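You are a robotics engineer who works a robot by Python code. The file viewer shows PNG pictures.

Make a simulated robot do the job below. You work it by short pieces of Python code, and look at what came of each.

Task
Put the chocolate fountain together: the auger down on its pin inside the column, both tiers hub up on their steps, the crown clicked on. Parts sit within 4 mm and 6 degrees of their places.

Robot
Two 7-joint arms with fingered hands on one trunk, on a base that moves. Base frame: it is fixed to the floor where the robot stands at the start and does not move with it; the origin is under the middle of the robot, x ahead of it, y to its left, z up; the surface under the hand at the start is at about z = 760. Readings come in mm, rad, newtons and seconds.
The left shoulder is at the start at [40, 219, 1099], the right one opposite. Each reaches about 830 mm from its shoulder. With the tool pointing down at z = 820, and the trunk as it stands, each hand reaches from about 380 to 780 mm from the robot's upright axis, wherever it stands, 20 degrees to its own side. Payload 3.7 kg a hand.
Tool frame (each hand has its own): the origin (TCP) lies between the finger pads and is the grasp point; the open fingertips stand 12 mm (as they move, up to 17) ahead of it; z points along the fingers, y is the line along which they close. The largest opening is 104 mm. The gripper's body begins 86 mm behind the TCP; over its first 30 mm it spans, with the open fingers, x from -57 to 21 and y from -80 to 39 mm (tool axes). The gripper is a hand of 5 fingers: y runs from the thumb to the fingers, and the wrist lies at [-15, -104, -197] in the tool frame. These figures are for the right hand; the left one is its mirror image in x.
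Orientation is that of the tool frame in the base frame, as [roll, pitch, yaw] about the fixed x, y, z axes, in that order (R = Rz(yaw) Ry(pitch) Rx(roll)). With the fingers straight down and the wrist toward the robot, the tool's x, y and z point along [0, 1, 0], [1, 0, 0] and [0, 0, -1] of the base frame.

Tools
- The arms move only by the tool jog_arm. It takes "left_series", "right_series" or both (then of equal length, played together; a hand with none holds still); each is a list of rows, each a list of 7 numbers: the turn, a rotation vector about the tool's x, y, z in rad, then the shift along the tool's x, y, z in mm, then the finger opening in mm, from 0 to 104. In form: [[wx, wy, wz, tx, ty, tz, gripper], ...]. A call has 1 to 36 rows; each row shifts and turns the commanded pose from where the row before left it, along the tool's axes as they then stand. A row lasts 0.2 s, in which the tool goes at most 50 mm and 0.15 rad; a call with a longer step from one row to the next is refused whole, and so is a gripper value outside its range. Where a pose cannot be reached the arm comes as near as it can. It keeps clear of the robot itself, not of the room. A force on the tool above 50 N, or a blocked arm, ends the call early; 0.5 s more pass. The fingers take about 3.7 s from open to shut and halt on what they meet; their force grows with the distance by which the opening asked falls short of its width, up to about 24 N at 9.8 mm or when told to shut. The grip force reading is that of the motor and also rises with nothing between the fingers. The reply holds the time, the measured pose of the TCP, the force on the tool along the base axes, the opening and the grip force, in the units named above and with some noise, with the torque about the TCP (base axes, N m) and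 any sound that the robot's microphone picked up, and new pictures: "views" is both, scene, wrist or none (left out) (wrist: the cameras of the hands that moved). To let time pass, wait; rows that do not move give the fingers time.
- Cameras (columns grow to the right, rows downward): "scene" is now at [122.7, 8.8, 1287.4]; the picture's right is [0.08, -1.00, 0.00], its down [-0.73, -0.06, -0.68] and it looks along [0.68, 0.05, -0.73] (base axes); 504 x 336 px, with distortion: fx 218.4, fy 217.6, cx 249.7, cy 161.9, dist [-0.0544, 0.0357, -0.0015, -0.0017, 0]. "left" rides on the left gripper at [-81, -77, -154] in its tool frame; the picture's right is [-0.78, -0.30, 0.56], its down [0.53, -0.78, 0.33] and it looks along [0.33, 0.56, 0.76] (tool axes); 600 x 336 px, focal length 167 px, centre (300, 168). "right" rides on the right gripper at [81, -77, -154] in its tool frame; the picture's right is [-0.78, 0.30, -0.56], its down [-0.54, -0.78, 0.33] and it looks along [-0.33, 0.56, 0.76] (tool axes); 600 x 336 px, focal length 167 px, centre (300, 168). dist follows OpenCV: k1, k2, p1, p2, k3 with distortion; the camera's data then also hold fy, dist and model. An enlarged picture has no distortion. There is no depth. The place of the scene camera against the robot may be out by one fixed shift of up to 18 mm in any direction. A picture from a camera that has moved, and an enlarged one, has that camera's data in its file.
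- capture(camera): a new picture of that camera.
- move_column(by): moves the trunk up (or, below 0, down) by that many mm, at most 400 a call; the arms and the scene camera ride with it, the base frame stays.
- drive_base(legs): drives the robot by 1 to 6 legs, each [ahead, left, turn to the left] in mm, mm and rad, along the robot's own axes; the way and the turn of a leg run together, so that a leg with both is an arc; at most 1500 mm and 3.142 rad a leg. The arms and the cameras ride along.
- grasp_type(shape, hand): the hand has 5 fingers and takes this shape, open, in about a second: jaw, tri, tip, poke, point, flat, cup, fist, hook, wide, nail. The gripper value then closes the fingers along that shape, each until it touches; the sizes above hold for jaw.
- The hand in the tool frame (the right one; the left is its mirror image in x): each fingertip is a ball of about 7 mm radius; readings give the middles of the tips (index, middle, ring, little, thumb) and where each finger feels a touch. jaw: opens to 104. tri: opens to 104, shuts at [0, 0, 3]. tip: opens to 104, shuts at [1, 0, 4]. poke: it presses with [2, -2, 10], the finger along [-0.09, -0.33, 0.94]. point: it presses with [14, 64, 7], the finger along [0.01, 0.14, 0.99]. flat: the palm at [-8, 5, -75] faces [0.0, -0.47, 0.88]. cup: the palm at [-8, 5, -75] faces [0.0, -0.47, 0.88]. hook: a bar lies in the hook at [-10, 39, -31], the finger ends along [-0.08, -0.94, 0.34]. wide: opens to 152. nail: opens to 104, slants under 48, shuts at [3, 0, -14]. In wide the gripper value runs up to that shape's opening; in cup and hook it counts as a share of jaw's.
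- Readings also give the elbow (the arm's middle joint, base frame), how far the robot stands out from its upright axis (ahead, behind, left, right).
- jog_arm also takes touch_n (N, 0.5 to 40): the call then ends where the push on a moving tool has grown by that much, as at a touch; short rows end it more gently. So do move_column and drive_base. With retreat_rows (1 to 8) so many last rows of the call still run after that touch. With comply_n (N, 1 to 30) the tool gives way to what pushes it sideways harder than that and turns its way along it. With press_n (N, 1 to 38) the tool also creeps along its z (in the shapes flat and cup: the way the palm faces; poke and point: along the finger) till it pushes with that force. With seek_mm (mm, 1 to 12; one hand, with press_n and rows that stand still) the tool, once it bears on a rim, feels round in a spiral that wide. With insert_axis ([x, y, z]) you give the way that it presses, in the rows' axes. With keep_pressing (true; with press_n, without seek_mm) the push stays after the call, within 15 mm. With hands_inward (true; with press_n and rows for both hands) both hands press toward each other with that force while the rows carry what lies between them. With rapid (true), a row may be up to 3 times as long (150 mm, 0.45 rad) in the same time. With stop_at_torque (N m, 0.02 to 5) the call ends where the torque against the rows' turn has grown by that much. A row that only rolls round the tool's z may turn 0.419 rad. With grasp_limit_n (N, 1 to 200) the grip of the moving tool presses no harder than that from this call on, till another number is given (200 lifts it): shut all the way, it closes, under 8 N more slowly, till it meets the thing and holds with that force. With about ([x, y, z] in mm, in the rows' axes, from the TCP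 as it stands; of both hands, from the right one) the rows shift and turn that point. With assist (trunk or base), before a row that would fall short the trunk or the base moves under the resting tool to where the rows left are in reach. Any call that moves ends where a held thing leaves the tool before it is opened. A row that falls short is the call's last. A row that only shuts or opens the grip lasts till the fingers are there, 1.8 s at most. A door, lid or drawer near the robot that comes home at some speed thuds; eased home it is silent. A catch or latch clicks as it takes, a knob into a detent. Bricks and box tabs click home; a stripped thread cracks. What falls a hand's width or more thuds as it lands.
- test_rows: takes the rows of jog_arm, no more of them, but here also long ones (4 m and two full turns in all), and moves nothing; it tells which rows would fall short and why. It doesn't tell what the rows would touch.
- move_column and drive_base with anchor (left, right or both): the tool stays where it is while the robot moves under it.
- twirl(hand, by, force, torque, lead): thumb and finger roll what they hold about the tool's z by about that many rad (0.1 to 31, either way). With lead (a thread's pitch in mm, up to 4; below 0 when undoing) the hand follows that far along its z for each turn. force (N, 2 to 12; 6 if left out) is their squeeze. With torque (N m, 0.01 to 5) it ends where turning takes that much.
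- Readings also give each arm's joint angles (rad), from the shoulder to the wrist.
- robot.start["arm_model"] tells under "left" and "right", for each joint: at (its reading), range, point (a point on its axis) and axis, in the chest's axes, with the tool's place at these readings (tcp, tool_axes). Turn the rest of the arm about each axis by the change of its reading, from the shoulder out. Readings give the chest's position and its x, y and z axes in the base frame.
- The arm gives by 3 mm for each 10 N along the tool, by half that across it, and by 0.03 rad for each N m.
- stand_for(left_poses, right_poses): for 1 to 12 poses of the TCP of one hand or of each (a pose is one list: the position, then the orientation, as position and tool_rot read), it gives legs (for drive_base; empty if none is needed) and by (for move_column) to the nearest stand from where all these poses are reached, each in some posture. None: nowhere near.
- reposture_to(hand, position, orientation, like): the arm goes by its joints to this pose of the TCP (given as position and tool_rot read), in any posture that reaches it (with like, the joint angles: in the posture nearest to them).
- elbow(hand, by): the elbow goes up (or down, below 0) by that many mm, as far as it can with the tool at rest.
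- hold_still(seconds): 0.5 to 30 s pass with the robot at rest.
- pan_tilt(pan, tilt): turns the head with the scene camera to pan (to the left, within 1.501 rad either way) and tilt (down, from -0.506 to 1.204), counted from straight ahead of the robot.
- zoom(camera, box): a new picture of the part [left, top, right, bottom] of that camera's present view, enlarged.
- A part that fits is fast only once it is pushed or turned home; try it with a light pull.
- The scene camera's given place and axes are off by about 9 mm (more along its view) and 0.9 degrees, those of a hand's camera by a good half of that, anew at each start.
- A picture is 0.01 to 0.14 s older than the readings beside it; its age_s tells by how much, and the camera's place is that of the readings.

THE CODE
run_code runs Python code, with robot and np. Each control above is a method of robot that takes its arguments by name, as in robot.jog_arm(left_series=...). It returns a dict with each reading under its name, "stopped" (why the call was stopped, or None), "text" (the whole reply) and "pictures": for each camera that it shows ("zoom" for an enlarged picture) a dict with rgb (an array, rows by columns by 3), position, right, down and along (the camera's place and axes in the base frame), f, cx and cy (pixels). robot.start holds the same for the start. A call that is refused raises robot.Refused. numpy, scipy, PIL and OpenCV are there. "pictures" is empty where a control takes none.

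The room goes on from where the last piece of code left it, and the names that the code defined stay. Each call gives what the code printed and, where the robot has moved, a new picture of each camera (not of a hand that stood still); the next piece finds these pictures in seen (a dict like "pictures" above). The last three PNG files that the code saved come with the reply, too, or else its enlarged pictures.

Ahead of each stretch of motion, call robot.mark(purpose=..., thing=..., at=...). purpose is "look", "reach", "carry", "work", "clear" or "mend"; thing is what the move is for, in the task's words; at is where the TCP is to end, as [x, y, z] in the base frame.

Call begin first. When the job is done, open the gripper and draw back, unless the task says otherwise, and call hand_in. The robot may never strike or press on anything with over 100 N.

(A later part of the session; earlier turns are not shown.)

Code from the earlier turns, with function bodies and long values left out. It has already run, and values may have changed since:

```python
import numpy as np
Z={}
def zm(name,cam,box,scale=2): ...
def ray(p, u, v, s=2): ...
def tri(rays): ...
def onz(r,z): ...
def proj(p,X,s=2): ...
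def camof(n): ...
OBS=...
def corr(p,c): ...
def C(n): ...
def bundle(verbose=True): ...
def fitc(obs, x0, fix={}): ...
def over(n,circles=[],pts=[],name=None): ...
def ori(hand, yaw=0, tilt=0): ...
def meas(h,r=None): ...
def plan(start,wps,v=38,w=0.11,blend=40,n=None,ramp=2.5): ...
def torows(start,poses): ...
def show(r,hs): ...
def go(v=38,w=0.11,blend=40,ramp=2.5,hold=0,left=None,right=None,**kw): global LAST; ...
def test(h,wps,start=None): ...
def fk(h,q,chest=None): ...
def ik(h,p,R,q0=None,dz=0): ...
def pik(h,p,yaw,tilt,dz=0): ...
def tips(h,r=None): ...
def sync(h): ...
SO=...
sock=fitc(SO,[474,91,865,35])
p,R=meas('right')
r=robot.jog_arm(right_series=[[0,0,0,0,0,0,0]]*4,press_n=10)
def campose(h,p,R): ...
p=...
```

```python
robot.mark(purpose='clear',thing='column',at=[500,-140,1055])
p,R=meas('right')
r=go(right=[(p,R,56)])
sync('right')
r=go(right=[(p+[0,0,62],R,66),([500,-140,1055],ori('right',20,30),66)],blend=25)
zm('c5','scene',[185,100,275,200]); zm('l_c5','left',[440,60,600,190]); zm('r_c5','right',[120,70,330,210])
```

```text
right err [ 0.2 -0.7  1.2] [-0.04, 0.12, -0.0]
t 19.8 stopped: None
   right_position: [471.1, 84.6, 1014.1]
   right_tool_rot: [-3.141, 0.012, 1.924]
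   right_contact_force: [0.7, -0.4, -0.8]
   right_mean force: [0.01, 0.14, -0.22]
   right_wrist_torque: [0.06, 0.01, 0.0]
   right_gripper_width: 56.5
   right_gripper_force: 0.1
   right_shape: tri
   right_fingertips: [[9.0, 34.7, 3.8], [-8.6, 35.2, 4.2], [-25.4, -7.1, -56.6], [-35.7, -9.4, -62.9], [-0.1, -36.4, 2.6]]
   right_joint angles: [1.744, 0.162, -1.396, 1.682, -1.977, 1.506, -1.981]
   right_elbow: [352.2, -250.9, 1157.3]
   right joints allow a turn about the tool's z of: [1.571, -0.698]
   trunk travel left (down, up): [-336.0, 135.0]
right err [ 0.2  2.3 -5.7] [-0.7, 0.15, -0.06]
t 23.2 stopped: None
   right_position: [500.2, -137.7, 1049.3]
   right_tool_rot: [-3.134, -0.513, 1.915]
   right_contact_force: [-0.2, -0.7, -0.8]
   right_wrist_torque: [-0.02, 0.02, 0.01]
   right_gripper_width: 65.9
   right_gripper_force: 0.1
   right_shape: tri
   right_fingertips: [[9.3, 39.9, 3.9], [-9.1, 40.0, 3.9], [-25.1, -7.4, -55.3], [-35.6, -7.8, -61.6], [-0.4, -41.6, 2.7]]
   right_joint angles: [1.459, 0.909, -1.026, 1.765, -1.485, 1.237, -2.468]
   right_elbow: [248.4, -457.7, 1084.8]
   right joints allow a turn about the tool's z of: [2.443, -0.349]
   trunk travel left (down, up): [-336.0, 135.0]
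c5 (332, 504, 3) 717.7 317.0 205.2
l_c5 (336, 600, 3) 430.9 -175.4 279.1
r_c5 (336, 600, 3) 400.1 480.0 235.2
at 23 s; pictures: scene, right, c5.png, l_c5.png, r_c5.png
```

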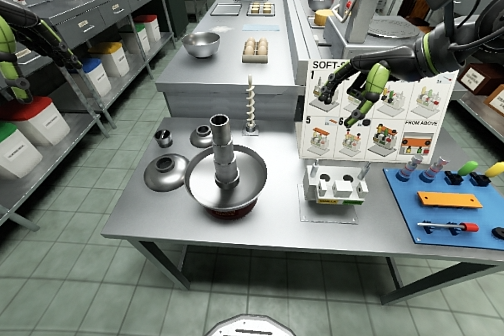

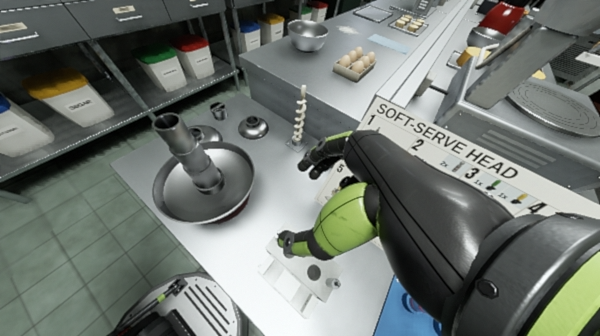

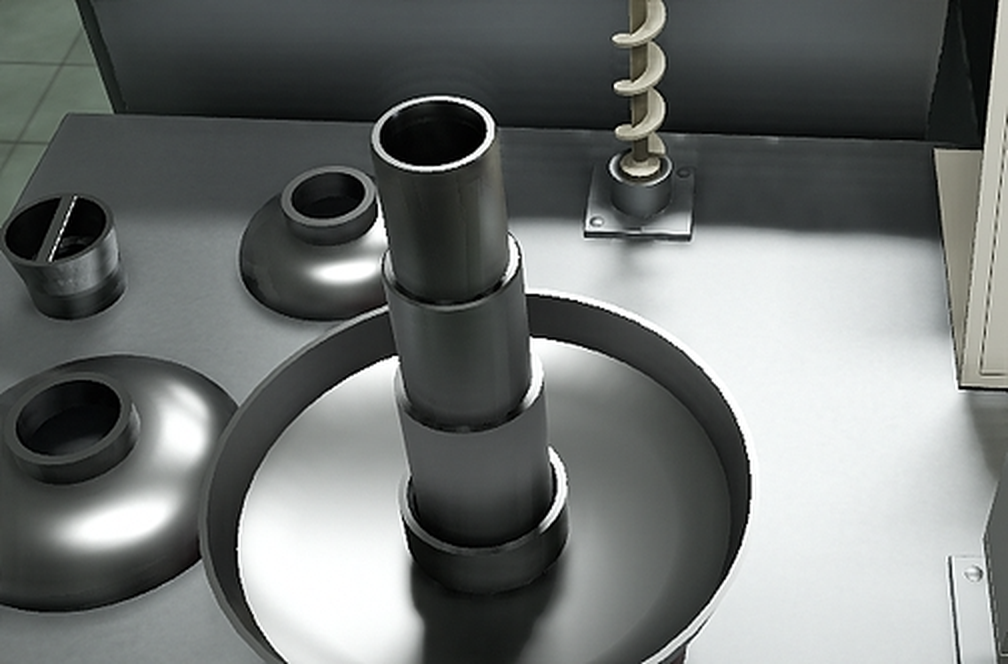

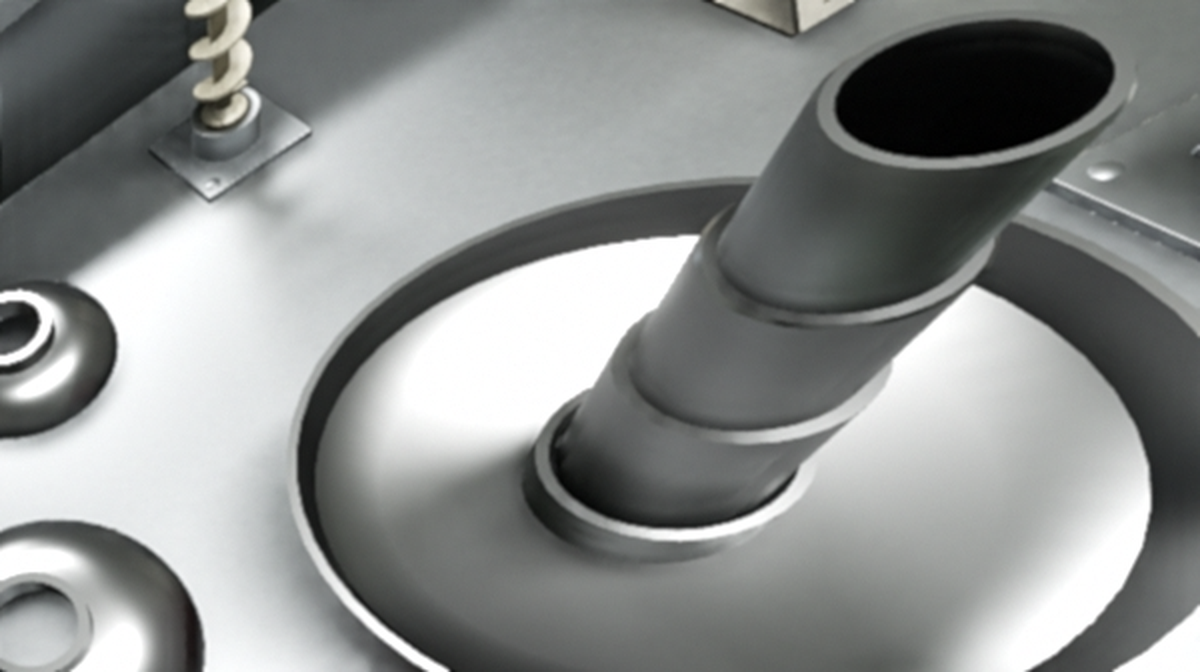

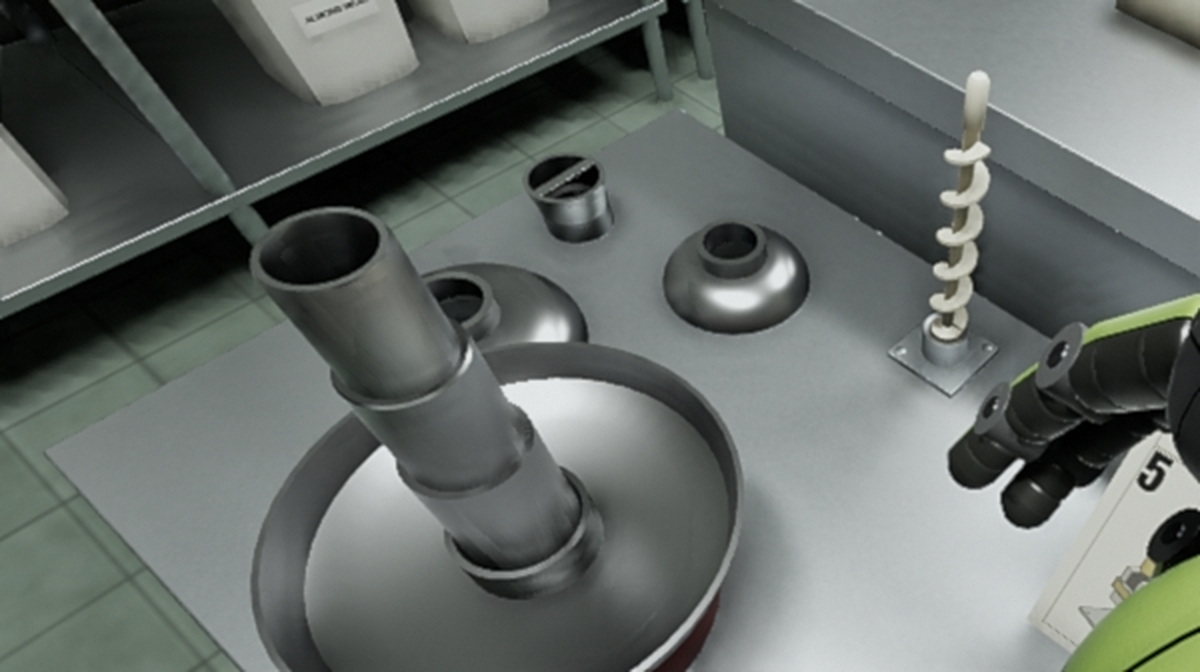

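```python
for k,(u,v) in dict(augtop=(979,76),riv1=(901,351),riv2=(987,348),stNL=(888,351),stNR=(950,394),tFL=(676,109),tNL=(46,453),small=(731,241),crown=(564,179)).items(): OBS[k].append(('r_c5',u,v))
P=bundle()
sock=fitc(SO,[474,91,865,35]);print('sock',sock)
CT={'c5':[(371,138),(440,96),(497,130),(428,171)],'l_c5':[(816,105),(1020,11),(1135,70),(940,169)],'r_c5':[(251,260),(330,207),(389,235),(305,291)]}
ctop=fitc(CT,[476,88,1030,18]);print('ctop',ctop)
pz=P['pin'][2]-4
c=[onz(ray(C('r_base'),u,v),pz) for u,v in [(532,331),(581,296),(639,323),(590,357)]];print(np.array(c),[np.degrees(np.arctan2(*(c[(i+1)%4]-c[i])[[1,0]])).round(1) for i in range(4)])
c=[onz(ray(C('l_base'),u,v),pz) for u,v in [(526,334),(569,313),(601,338),(558,358)]];print(np.array(c),[np.degrees(np.arctan2(*(c[(i+1)%4]-c[i])[[1,0]])).round(1) for i in range(4)])
ft=tri([ray(C('auger'),523,157),ray(C('r_auger'),662,224),ray(C('l_auger'),598,145)]);print(ft,ft[0]-P['augtop'])
zm('a2','scene',[230,110,272,140]);zm('a3','scene',[230,72,272,102]);zm('r_a2','right',[250,80,355,160])
```

```text
scene [  5.6 -10.5  10. ] [-0.93, -0.22, 0.6]
left [ 1.4 -1.3  0.4] [-0.25, -0.18, -0.21]
right [-4.5 -1.  12. ] [-0.74, 0.27, -0.04]
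pin [477.2  90.1 854. ] [2.  1.3 1.3] [[1.7, -6.7], [-0.2, 1.0], [-0.5, -0.1]]
augtop [769.5  51.4 977. ] [2.6 1.4 1.2] [[-0.5, 0.4], [0.7, -0.6], [0.2, 0.2], [-0.4, 0.9]]
riv1 [748.   73.9 763.5] [2.9 1.4 1.3] [[-0.2, -0.5], [-0.0, 0.8], [0.0, 0.1], [0.0, -1.5]]
riv2 [794.4  28.1 762.8] [3.8 1.6 2.6] [[0.1, 0.0], [-0.3, 0.5], [0.4, -1.0]]
stNL [741.   80.3 762.4] [2.9 1.4 1.3] [[1.0, -0.4], [-0.1, -0.8], [0.3, 0.5], [0.3, 0.3]]
stNR [740.9  22.3 762.8] [2.9 1.4 1.4] [[-2.7, 0.1], [0.0, 1.4], [-0.0, -0.3], [0.3, -1.1]]
tFL [835.1 407.4 758.4] [4.  2.1 1.5] [[0.8, -0.2], [-0.5, 0.7], [-0.7, 0.5], [1.3, -0.7]]
tNL [340.6 407.1 758.1] [2.1 1.8 1.4] [[0.7, -0.3], [0.4, 0.4], [-0.3, -3.5]]
small [720.6 214.2 797.6] [2.8 1.6 1.1] [[-0.4, -0.1], [0.2, -0.7], [-0.3, 1.4], [0.1, -1.7], [0.1, -0.4]]
large [550.5 296.1 803.3] [2.4 1.7 2.1] [[-0.9, 1.4], [0.6, 0.4], [1.0, -0.7]]
crown [682.2 348.5 799.7] [2.9 1.9 1.6] [[-1.2, 3.5], [-0.6, -2.2], [-0.5, 1.0], [-0.1, -1.6]]
k1 [ 420.1 -114.4  763. ] [1.9 1.3 1.7] [[-1.1, -0.2], [0.4, 0.4]]
k2 [ 478.3 -121.2  925.2] [1.7 1.3 1.5] [[-0.3, -0.3], [-0.1, 0.4], [0.1, -0.1]]
k3 [ 512.1 -111.6  867.2] [1.8 1.3 1.4] [[0.4, 0.3], [-0.4, -0.5], [0.1, 0.4]]
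k4 [ 511.8 -247.8  867.3] [1.8 1.4 1.5] [[0.0, 0.5], [-0.7, 0.6], [0.7, -0.8]]
k5 [ 450.7 -111.5  866.9] [1.7 1.3 1.5] [[0.3, -0.1], [0.3, 1.0], [-0.1, -1.1]]
k6 [ 418.3 -162.9  894.6] [1.7 1.3 1.5] [[0.3, -1.2], [-0.8, 0.4], [0.3, -0.0]]
k7 [ 418.4 -196.4  894.5] [1.7 1.4 1.5] [[0.2, -0.1], [-0.4, 1.2], [0.2, -0.9]]
m1 [ 485.4 -447.4  786.1] [1.9 2.1 2.2] [[-0.5, 0.0], [0.4, 0.2]]
m2 [ 485.3 -563.8  786.1] [1.9 2.5 2.2] [[-0.0, 0.3], [0.1, -0.1]]
m3 [ 375.  -390.7  765.5] [1.8 1.8 2. ] [[0.3, 0.5], [-0.1, -0.3]]
m4 [ 400.1 -580.9  782.4] [1.9 2.6 2.3] [[-0.0, 0.0], [0.0, 0.0]]
k8 [ 478.8 -237.9  925.2] [1.7 1.4 1.7] [[0.2, 0.2], [-0.0, -0.1]]
k9 [ 420.3 -245.   763.6] [1.8 1.4 1.8] [[-0.2, -0.1], [0.1, 0.1]]
coltop [ 508.  -314.   948.9] [1.8 1.7 1.9] [[0.6, 0.3], [-0.2, -0.3]]
sock (array([477. ,  90.1, 861.3,  32. ]), 0.34)
ctop (array([ 476. ,   90.9, 1027.8,   18.1]), 0.58)
[[473.5  94.5 850. ]
 [481.5  94.6 850. ]
 [481.4  86.5 850. ]
 [473.5  86.8 850. ]] [np.float64(0.2), np.float64(-90.3), np.float64(178.3), np.float64(90.0)]
[[480.9  93.4 850. ]
 [480.9  85.4 850. ]
 [473.5  85.5 850. ]
 [473.6  93.3 850. ]] [np.float64(-89.9), np.float64(179.1), np.float64(89.2), np.float64(1.0)]
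(array([770.5,  37.4, 940.2]), [0.2, 0.7, 0.5]) [  1.1 -14.  -36.9]
a2 (332, 504, 3) 2393.0 237.2 572.4
a3 (332, 504, 3) 2365.9 236.9 984.9
r_a2 (336, 600, 3) 700.2 289.5 369.6
at 23 s; pictures: a2.png, a3.png, r_a2.png
```

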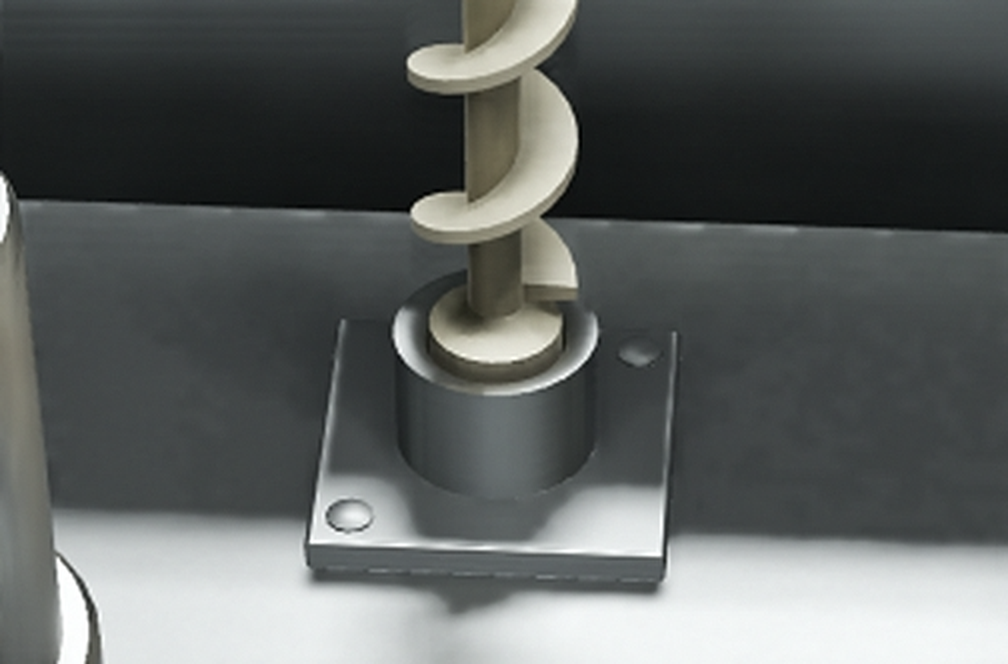

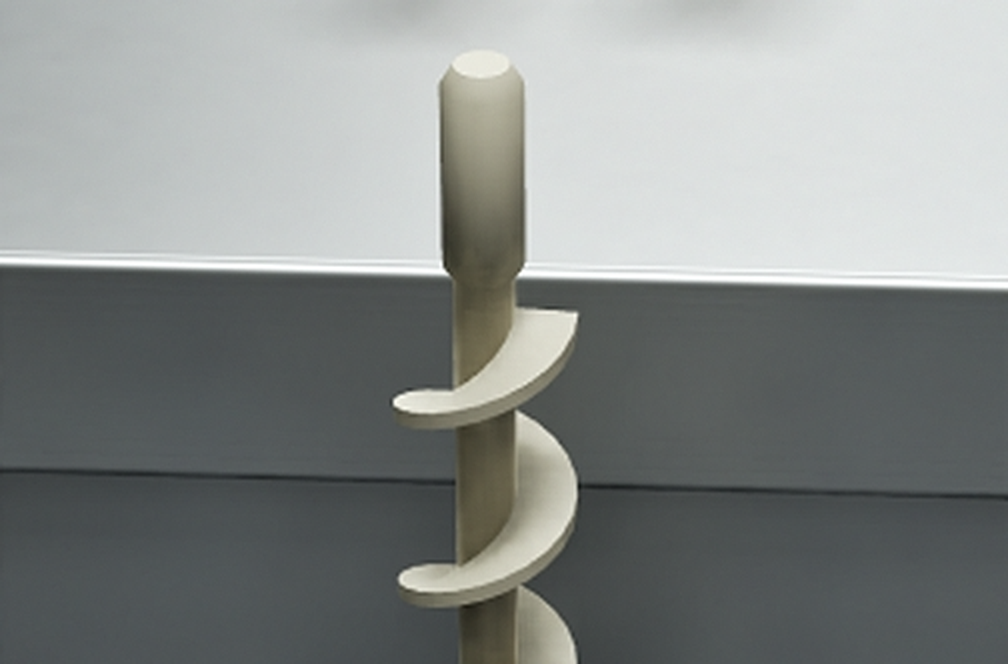

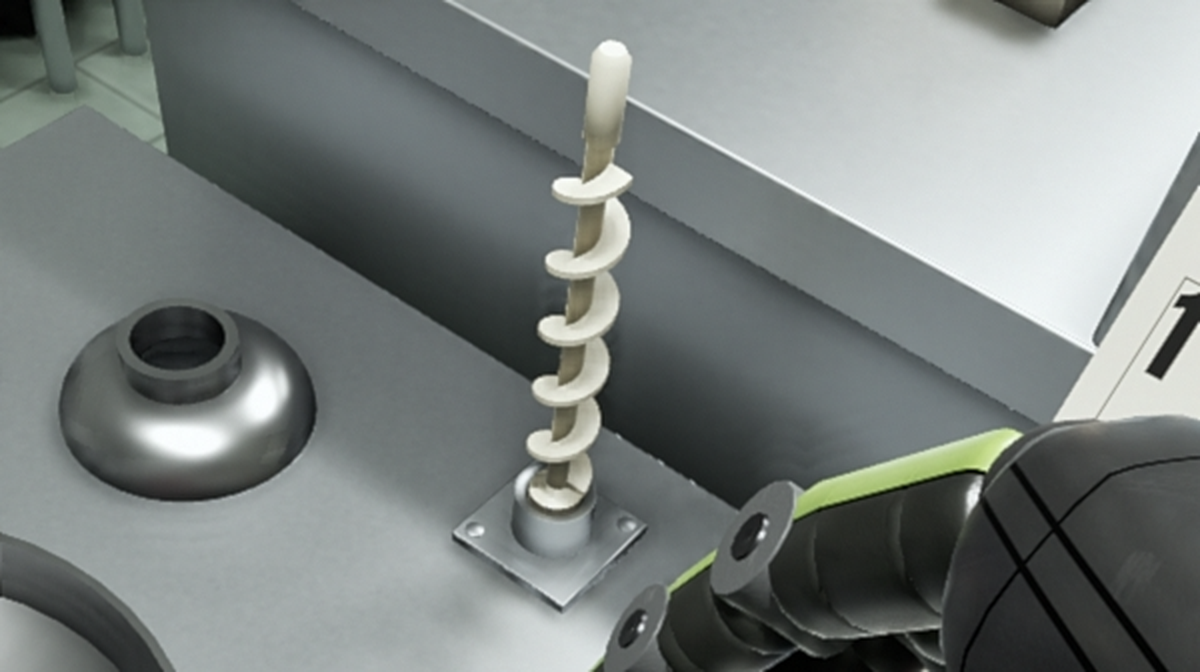

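```python
def segd(a,b,c):
    t=np.clip((c-a)@(b-a)/((b-a)@(b-a)),0,1); return np.linalg.norm(a+t*(b-a)-c)
CTOP=np.array([476,90.5,1028.])
for y,t in [(20,35),(25,30),(30,25),(25,35),(30,35),(25,45)]:
    q,e,mg,el=ik('left',np.array([767,53,969.]),ori('left',y,t)); pts=fk('left',q)[2]
    print(y,t,round(e,1),round(mg,2),q.round(2).tolist(),pts[3],pts[5],segd(pts[3],pts[5],CTOP))
RA=ori('left',25,35)
gp=np.array([769.3,51.3,966.5]); tcpA=gp-RA@[-1,0,4]
pre=tcpA-RA[:,2]*32
t=test('left',[([640,200,1090],ori('left',18,25),60),(pre,RA,44),(tcpA,RA,40),(tcpA+[0,0,60],RA,0),([640,70,1200],RA,0),([476,90,1255],RA,0),([476,90,1150],RA,0),([476,90,1045],RA,0)])
```

```text
20 35 0.0 0.52 [1.46, 0.12, -1.07, 0.62, 0.98, -0.91, 1.02] [ 355.6  239.8 1075.9] [ 626.   135.2 1122. ] 120.65730241777894
25 30 0.0 0.47 [1.51, 0.06, -1.14, 0.57, 0.9, -0.98, 1.13] [ 357.   221.3 1089. ] [ 625.2  110.1 1132.3] 112.71239036510781
30 25 0.0 0.36 [1.56, -0.04, -1.19, 0.42, 0.87, -1.03, 1.17] [ 355.7  188.1 1105.5] [ 628.1   84.8 1141.4] 106.63696619235499
25 35 0.0 0.53 [1.46, 0.13, -1.09, 0.68, 0.88, -0.94, 1.19] [ 355.3  241.3 1073.5] [ 619.4  122.6 1122. ] 114.52480726594744
30 35 0.0 0.52 [1.45, 0.12, -1.11, 0.72, 0.79, -0.98, 1.34] [ 355.4  239.4 1072.4] [ 613.9  109.5 1122. ] 107.62449744735497
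25 45 0.0 0.61 [1.35, 0.21, -0.99, 0.83, 0.84, -0.85, 1.27] [ 348.1  267.3 1041.8] [ 608.9  144.9 1097.9] 116.96770624506826
every row is in reach
left fingertips at the last pose, as now bent (base frame): [[530.0, 108.0, 1047.0], [526.0, 121.0, 1037.0], [520.0, 136.0, 1030.0], [507.0, 156.0, 1037.0], [422.0, 64.0, 1044.0]]
at 23 s; pictures: scene
```

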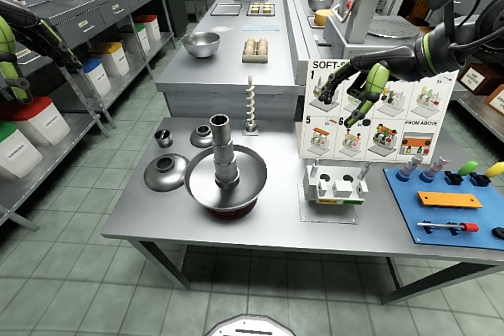

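```python
robot.mark(purpose='reach',thing='auger',at=[float(x) for x in tcpA])
r=robot.grasp_type(shape='tip',hand='left'); LAST=r; sync('left')
r=go(left=[(pre-RA[:,2]*45+[-15,10,0],ori('left',23,32),50),(pre,RA,44)])
zm('a4','scene',[200,45,290,115]);zm('r_a4','right',[255,50,345,120]);zm('l_a4','left',[240,140,380,270])
T=tips('left')
for n in ['a4','r_a4','l_a4']: over(n,[],[T[0],T[4],P['augtop'],gp])
```

```text
left err [-0.9  1.1 -0.7] [0.14, 0.09, -0.31]
t 28.3 stopped: None
   left_position: [759.3, 71.9, 994.7]
   left_tool_rot: [3.142, 0.608, 2.002]
   left_contact_force: [0.4, -0.4, -0.9]
   left_wrist_torque: [0.01, 0.0, 0.01]
   left_gripper_width: 42.3
   left_gripper_force: 0.1
   left_shape: tip
   left_fingertips: [[-0.1, 27.1, 4.3], [9.1, -3.9, -46.7], [24.5, -6.9, -55.0], [36.8, -7.9, -60.0], [-0.5, -29.6, 3.3]]
   left_joint angles: [1.41, 0.161, -0.859, 0.806, 0.731, -1.089, 1.131]
   left_elbow: [353.2, 255.3, 1063.5]
   left joints allow a turn about the tool's z of: [1.047, -0.524]
   trunk travel left (down, up): [-336.0, 135.0]
a4 (332, 504, 3) 1011.5 273.1 550.0
r_a4 (336, 600, 3) 800.2 300.0 566.4
l_a4 (336, 600, 3) 430.9 274.2 72.4
at 28 s; pictures: scene, left, o_a4.png, o_r_a4.png, o_l_a4.png
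```

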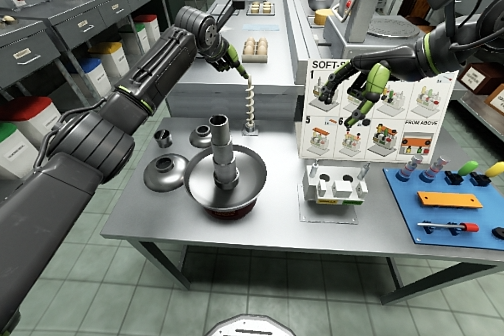

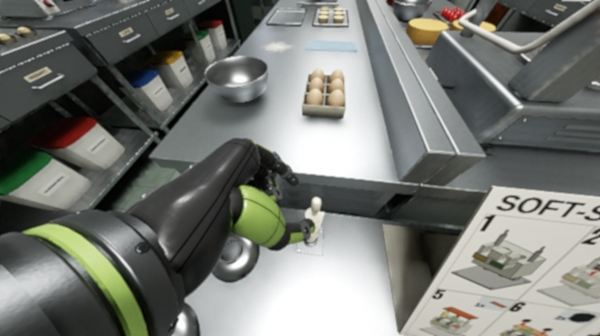

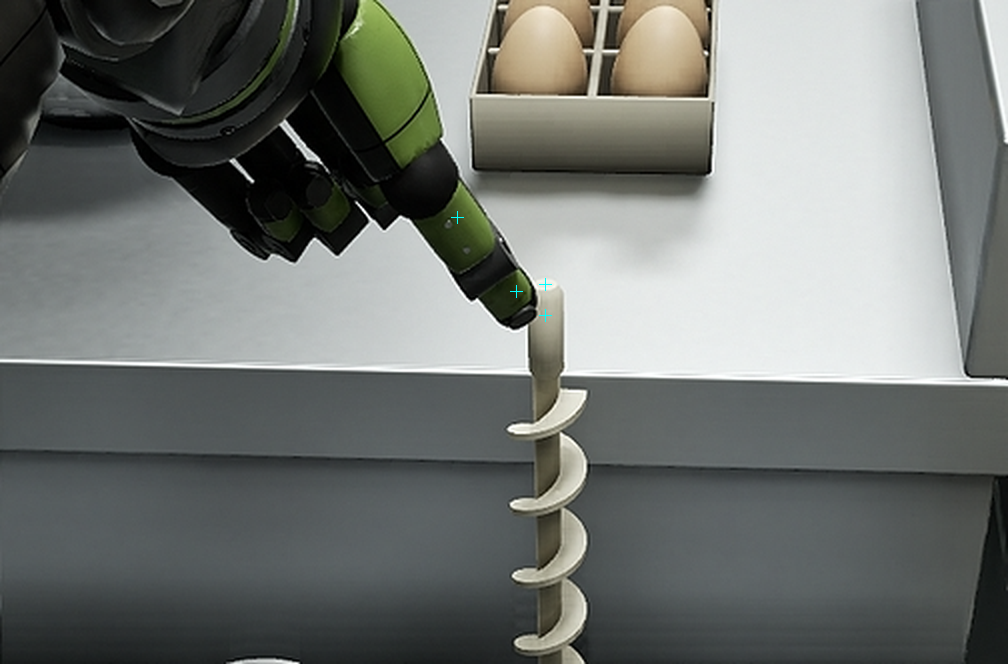

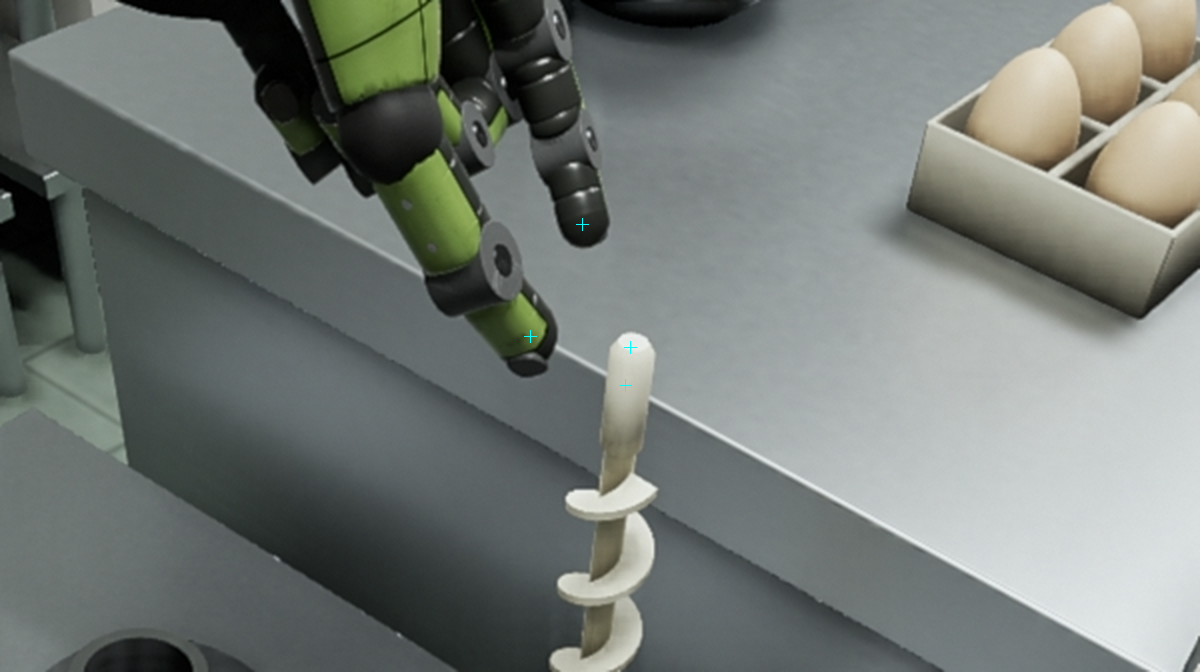

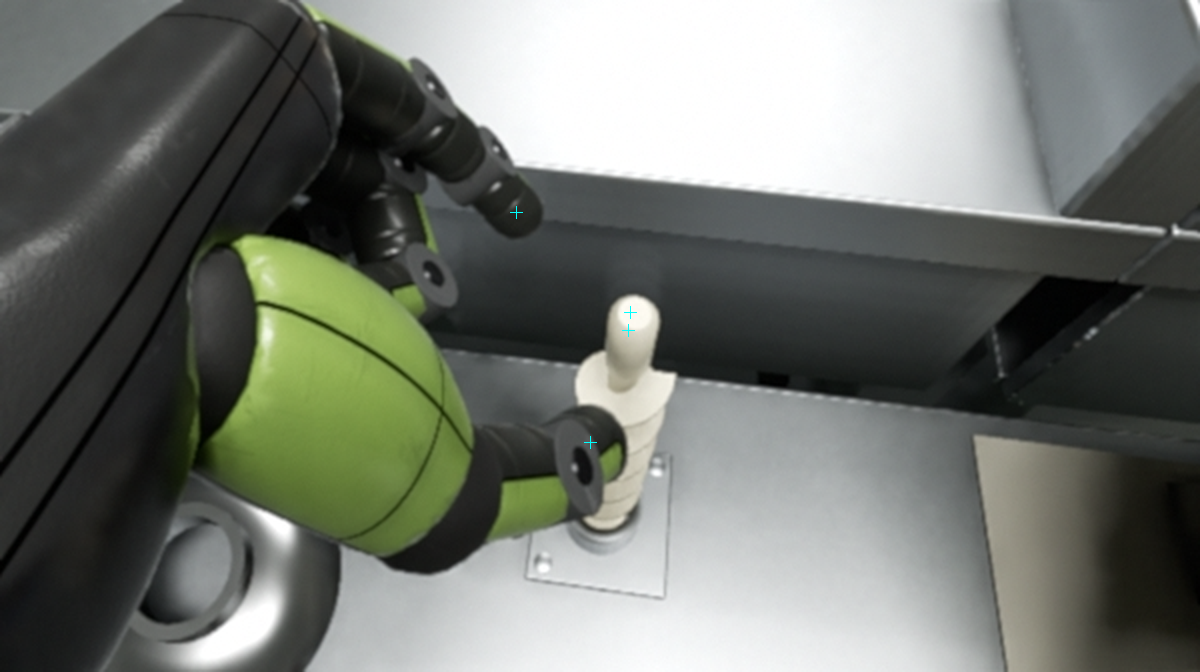

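```python
for k,(u,v) in dict(augtop=(634,311),riv1=(542,563),riv2=(657,466),stNL=(526,577),stNR=(665,598)).items(): OBS[k].append(('l_a4',u,v))
P=bundle(False); print(P['augtop'],P['pin'],P['large'],P['small'],P['crown'],P['tNL'])
at=onz(ray(C('l_a4'),634,311),P['augtop'][2]); print(at)
gp=at+[0,0,-11]; tcpA=gp-RA@[-0.5,-0.5,4]
sync('left')
r=go(left=[(tcpA,RA,30)],v=14)
zm('r_a5','right',[265,60,335,115]);zm('l_a5','left',[260,170,345,250])
T=tips('left');print(T)
for n in ['r_a5','l_a5']: over(n,[],[T[0],T[4],(T[0]+T[4])/2,at,gp])
```

```text
scene [  5.7 -10.7   9.9] [-0.95, -0.21, 0.62]
left [ 0.4 -0.9  1.1] [-0.18, -0.03, -0.22]
right [-4.3 -0.9 12.1] [-0.75, 0.26, -0.04]
[769.8  51.2 977. ] [477.2  90.  853.7] [550.7 295.9 803.2] [720.5 213.8 797.7] [682.2 348.1 799.8] [341.  407.  758.1]
[769.8  51.1 977. ]
left err [ 1.2 -0.2  0.8] [0.22, 0.19, 0.17]
t 29.8 stopped: None
   left_position: [770.3, 53.6, 969.7]
   left_tool_rot: [-3.14, 0.606, 2.011]
   left_contact_force: [0.3, -0.1, -0.2]
   left_wrist_torque: [-0.01, -0.02, 0.02]
   left_gripper_width: 29.5
   left_gripper_force: 0.1
   left_shape: tip
   left_fingertips: [[-0.4, 21.4, 4.1], [9.1, -3.9, -46.7], [24.5, -6.9, -55.0], [36.8, -7.9, -60.0], [0.4, -23.0, 3.3]]
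   left_joint angles: [1.401, 0.089, -0.869, 0.691, 0.702, -1.012, 1.129]
   left_elbow: [355.7, 231.0, 1060.9]
   left joints allow a turn about the tool's z of: [0.698, -0.349]
   trunk travel left (down, up): [-336.0, 135.0]
r_a5 (336, 600, 3) 1018.5 300.0 659.8
l_a5 (336, 600, 3) 700.2 289.5 -8.4
[[ 790.8   60.3  966.5]
 [ 752.3   82.8 1002.9]
 [ 742.2   97.3 1001. ]
 [ 735.8  108.6  998.1]
 [ 750.1   42.4  966.8]]
at 30 s; pictures: scene, left, l_a5.png, o_r_a5.png, o_l_a5.png
```

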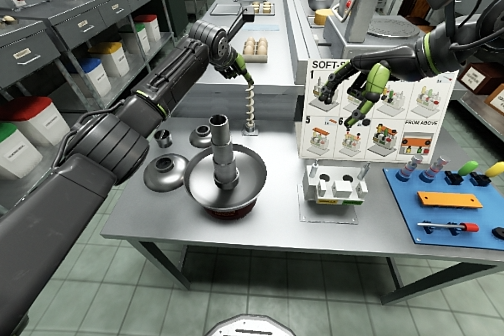

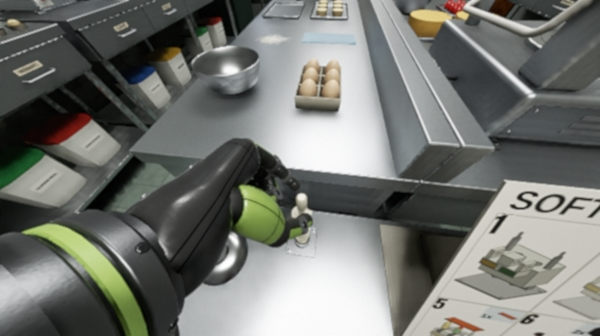

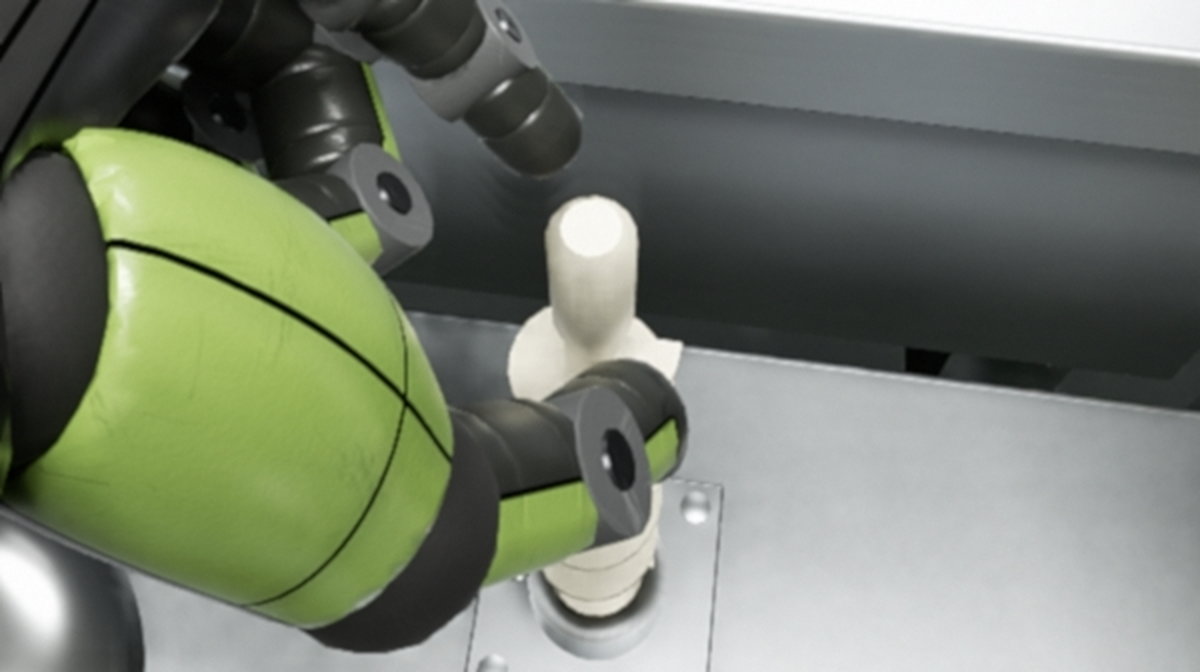

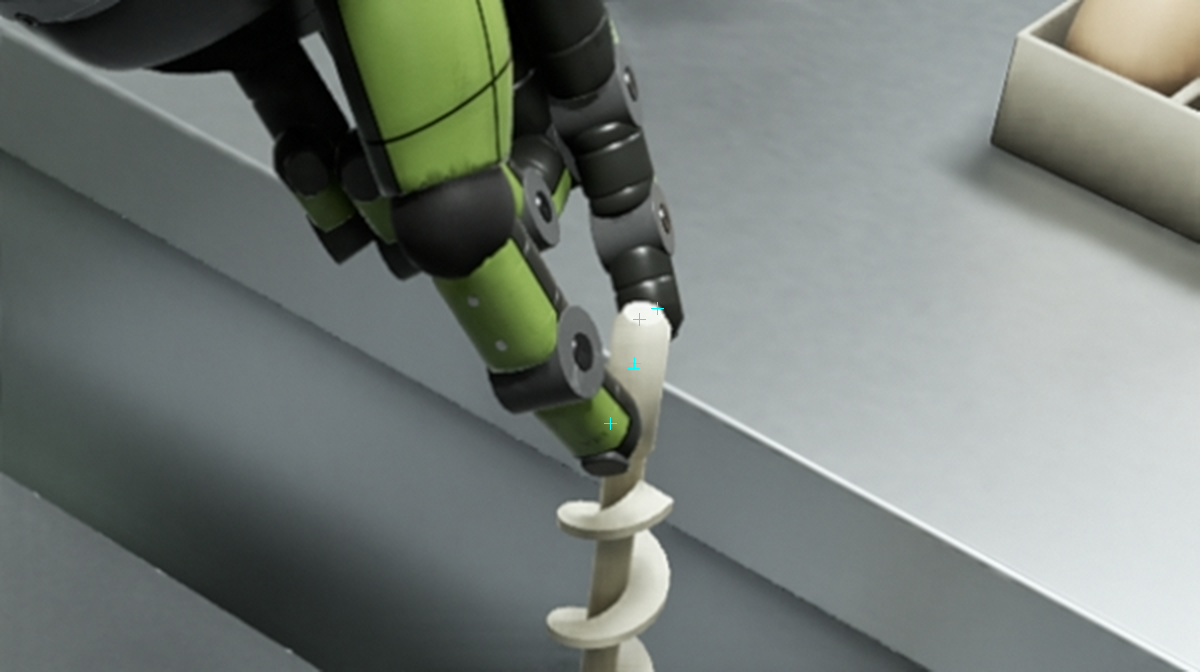

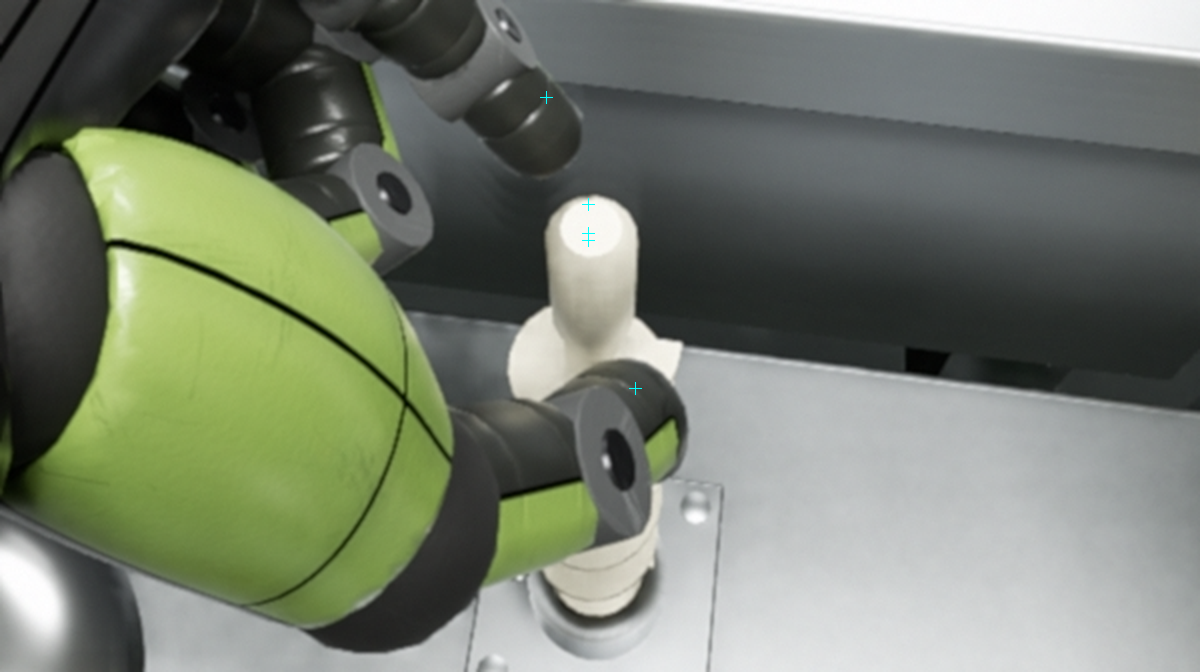

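```python
p,R=meas('left')
for n in ['l_a4','l_a5']: print({k:np.round(v,4).tolist() for k,v in Z[n].items() if k!='rgb'})
c=campose('left',p,R); print({k:np.round(v,4).tolist() for k,v in c.items()})
print({k:np.round(v,4).tolist() for k,v in seen['left'].items() if k!='rgb'})
zm('l_a6','left',[240,140,380,270]); over('l_a6',[],[T[0],T[4],(T[0]+T[4])/2,at,gp])
```

```text
{'position': [680.6, 57.8, 1168.0], 'right': [0.1304, -0.9914, -0.013], 'down': [-0.8091, -0.0988, -0.5793], 'along': [0.5731, 0.0861, -0.8149], 'f': 430.9, 'cx': 274.2, 'cy': 72.4, 'age_s': 0.047}
{'position': [689.1, 38.8, 1142.4], 'right': [0.1382, -0.9902, -0.0159], 'down': [-0.8117, -0.104, -0.5748], 'along': [0.5675, 0.0923, -0.8182], 'f': 700.2, 'cx': 289.5, 'cy': -8.4, 'age_s': 0.042}
{'position': [691.7813, 39.5585, 1142.7252], 'right': [0.1382, -0.9902, -0.0154], 'down': [-0.8101, -0.104, -0.577], 'along': [0.5698, 0.0922, -0.8166], 'f': 166.7, 'cx': 300, 'cy': 168}
{'position': [689.1, 38.8, 1142.4], 'right': [0.1382, -0.9902, -0.0159], 'down': [-0.8117, -0.104, -0.5748], 'along': [0.5675, 0.0923, -0.8182], 'f': 166.7, 'cx': 300.0, 'cy': 168.0, 'age_s': 0.042}
l_a6 (336, 600, 3) 430.9 274.2 72.4
at 30 s; pictures: l_a6.png, o_l_a6.png
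```

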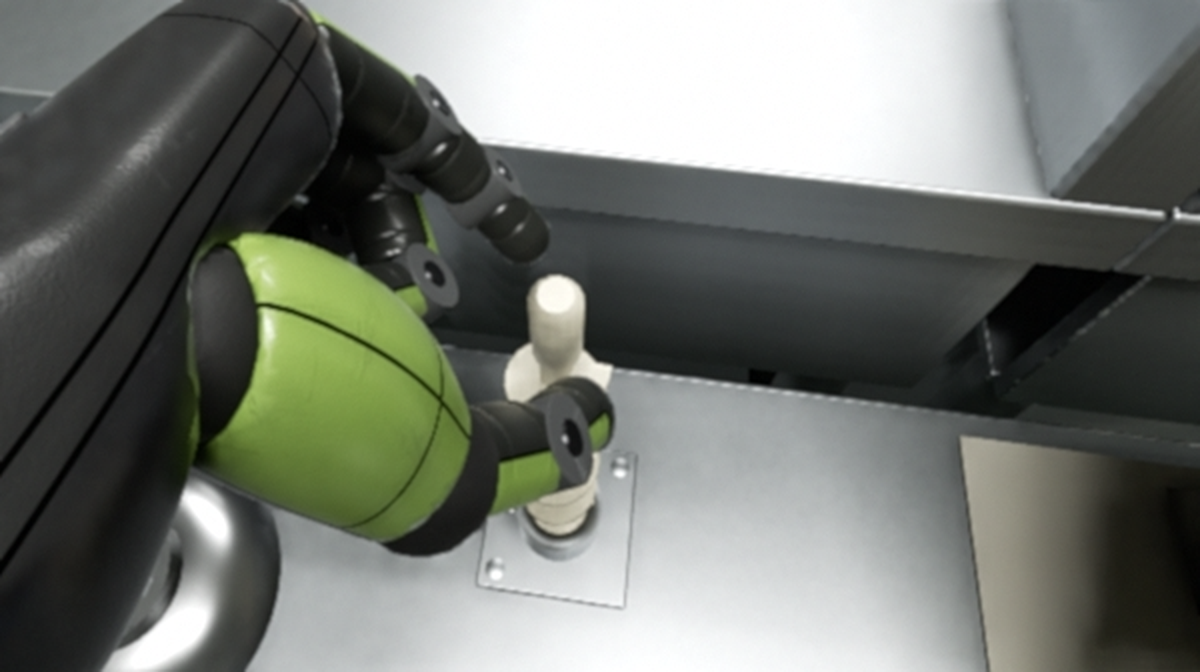

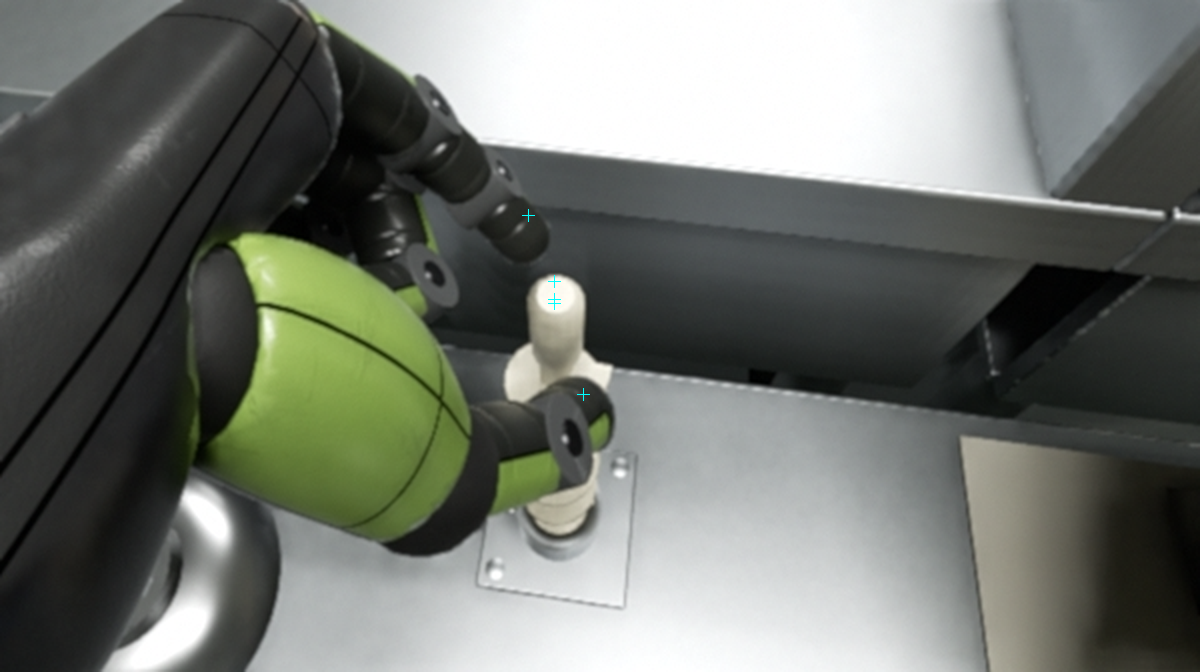

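```python
def camA(p): return np.stack([p['right'],p['down'],p['along']],1)
OFF={h:camA(robot.start['pictures'][h]).T@(robot.start['pictures'][h]['position']-meas(h,robot.start)[0]) for h in ['left','right']}
def fixpos(n,tp):
    old=Z[n]['position']; Z[n]['position']=np.array(tp,float)+camA(Z[n])@OFF[camof(n)]; return Z[n]['position']-old
for ns,tp in [(['r_col','r_kit2'],[507.8,-315.6,975.2]),(['r_t2','r_c1'],[470.4,91.1,1059.5]),(['r_c5','r_a2'],[500.2,-137.7,1049.3]),(['l_a4'],[759.3,71.9,994.7]),(['l_a5','l_a6'],[770.3,53.6,969.7])]:
    for n in ns: print(n,fixpos(n,tp))
_zm=zm
def zm(name,cam,box,scale=2):
    p=_zm(name,cam,box,scale)
    if cam!='scene': fixpos(name,meas(cam)[0])
    return p
for k,(u,v) in dict(augtop=(556,296),riv1=(495,569),riv2=(620,467),stNL=(478,585),stNR=(624,607)).items(): OBS[k].append(('l_a6',u,v))
P=bundle()
sync('left'); p,R=meas('left')
r=go(left=[(p,R,0)],hold=1,grasp_limit_n=12)
zm('r_a7','right',[265,60,335,115]);zm('l_a7','left',[260,170,345,250])
```

```text
r_col [ 0.4  1.5 -0.5]
r_kit2 [ 0.4  1.5 -0.5]
r_t2 [-0.3 -0.1  0. ]
r_c1 [-0.3 -0.1  0. ]
r_c5 [1.1 1.2 0.1]
r_a2 [1.1 1.2 0.1]
l_a4 [-0.5  1.  -0.5]
l_a5 [3.2 0.7 0.6]
l_a6 [3.2 0.7 0.6]
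scene [ 10.  -11.1  10.2] [-0.94, -0.47, 0.61]
left [ 2.2 -1.  -0.7] [-0.16, -0.14, -0.29]
right [-2.1  0.9 12.5] [-0.62, 0.08, 0.01]
pin [476.6  88.6 854.7] [0.9 0.9 1.1] [[-2.6, -1.4], [0.0, 0.5], [-0.1, -0.3]]
augtop [769.2  49.8 977.8] [0.9 0.9 0.8] [[-0.6, 0.3], [0.9, -0.9], [0.1, 0.5], [0.1, 0.9], [3.5, -1.5], [-1.5, 1.3]]
riv1 [746.5  72.8 765.8] [1.  0.9 1.2] [[-0.2, -0.7], [-0.4, 0.3], [0.2, 0.5], [-0.4, -0.7], [2.0, -1.6], [-0.2, 0.6]]
riv2 [793.1  27.2 764.5] [1.1 0.9 1.3] [[0.1, 0.1], [-0.8, 0.0], [0.3, -0.2], [0.6, -0.7], [-0.1, 0.4]]
stNL [740.   79.1 764.3] [1.  0.9 1.2] [[1.3, -0.6], [0.2, -1.2], [0.1, 0.7], [0.2, 1.2], [1.2, -0.6], [-1.6, 0.6]]
stNR [740.   20.9 764.6] [1.1 0.9 1.2] [[-1.7, -0.4], [0.9, 1.1], [0.1, -0.4], [0.8, -0.1], [-0.3, -1.2], [-1.1, 1.9]]
tFL [833.8 405.9 760.2] [2.  1.1 1.4] [[1.4, 0.2], [-1.2, 0.9], [-0.3, 0.2], [1.0, 0.2]]
tNL [340.4 405.  759.8] [1.  1.2 1.3] [[0.8, -0.8], [0.3, 0.1], [-1.2, -1.3]]
small [719.4 212.8 799.5] [1.1 1.  1.1] [[-0.8, -0.0], [-0.0, -0.8], [-0.2, 1.4], [0.6, -2.4], [-0.7, 0.3]]
large [549.9 294.4 804.6] [1.1 1.1 2.4] [[-1.2, 2.3], [0.7, -0.0], [0.8, -0.7]]
crown [681.3 346.9 801.3] [1.4 1.1 1.5] [[-0.6, 4.5], [-0.9, -2.6], [-0.1, 0.7], [-0.6, -0.4]]
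k1 [ 419.7 -115.8  765.3] [0.9 1.  1.6] [[-0.9, 0.1], [0.4, 0.2]]
k2 [ 477.7 -122.9  926.9] [0.9 1.  1. ] [[0.3, -0.4], [-0.3, -0.1], [0.0, 0.1]]
k3 [ 511.3 -113.1  869.2] [0.9 1.  1. ] [[0.8, 0.2], [-0.7, -0.9], [0.2, 0.5]]
k4 [ 511.1 -248.3  869.3] [1.  1.  1.1] [[0.4, 0.3], [-1.0, 0.4], [0.6, -0.6]]
k5 [ 450.2 -113.1  868.9] [0.9 1.  1. ] [[0.7, -0.2], [0.2, 0.4], [-0.2, -0.6]]
k6 [ 418.1 -164.4  896.4] [0.9 1.  1.1] [[0.5, -1.4], [-0.8, -0.4], [0.2, 0.6]]
k7 [ 418.3 -197.6  896.3] [0.9 1.  1.1] [[0.3, -0.4], [-0.5, 0.4], [0.2, -0.2]]
m1 [ 485.1 -446.2  788.1] [1.1 1.7 1.9] [[-0.5, 0.1], [0.4, 0.2]]
m2 [ 485.1 -561.4  788.1] [1.2 2.  2. ] [[-0.1, 0.3], [0.2, -0.1]]
m3 [ 375.4 -390.2  767.6] [1.  1.4 1.9] [[0.2, 0.6], [-0.1, -0.3]]
m4 [ 400.7 -578.8  784.1] [1.2 2.2 2.1] [[-0.3, 0.2], [0.3, 0.0]]
k8 [ 478.4 -238.7  926.7] [1.  1.  1.3] [[0.2, 0.2], [-0.0, -0.1]]
k9 [ 420.3 -245.4  765.9] [0.9 1.  1.6] [[-0.6, -0.3], [0.2, 0.4]]
coltop [ 507.2 -314.1  950.3] [1.3 1.3 1.5] [[0.5, 0.2], [-0.1, -0.2]]
left err [ 0.   0.1 -0.1] [-0.04, 0.09, -0.01]
t 31.7 stopped: None
   left_position: [770.3, 53.7, 969.6]
   left_tool_rot: [-3.138, 0.606, 2.012]
   left_contact_force: [0.0, 0.7, 0.0]
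   left_mean force: [-0.07, -0.22, 0.07]
   left_wrist_torque: [-0.05, 0.0, 0.0]
   left_gripper_width: 6.4
   left_gripper_force: 12.4
   left_shape: tip
   left_fingertips: [[-1.2, 7.2, 3.6], [8.8, -3.9, -53.8], [24.9, -7.9, -62.2], [36.0, -7.6, -67.9], [0.0, -13.7, 2.1]]
   left_touch: [[-0.7, 3.1, 3.9], -, -, -, [-0.7, -7.7, 3.0]]
   left_joint angles: [1.401, 0.089, -0.869, 0.691, 0.702, -1.012, 1.129]
   left_elbow: [355.7, 231.0, 1060.9]
   left joints allow a turn about the tool's z of: [0.698, -0.349]
   trunk travel left (down, up): [-336.0, 135.0]
r_a7 (336, 600, 3) 1018.5 300.0 659.8
l_a7 (336, 600, 3) 700.2 289.5 -8.4
at 32 s; pictures: scene, left, r_a7.png, l_a7.png
```

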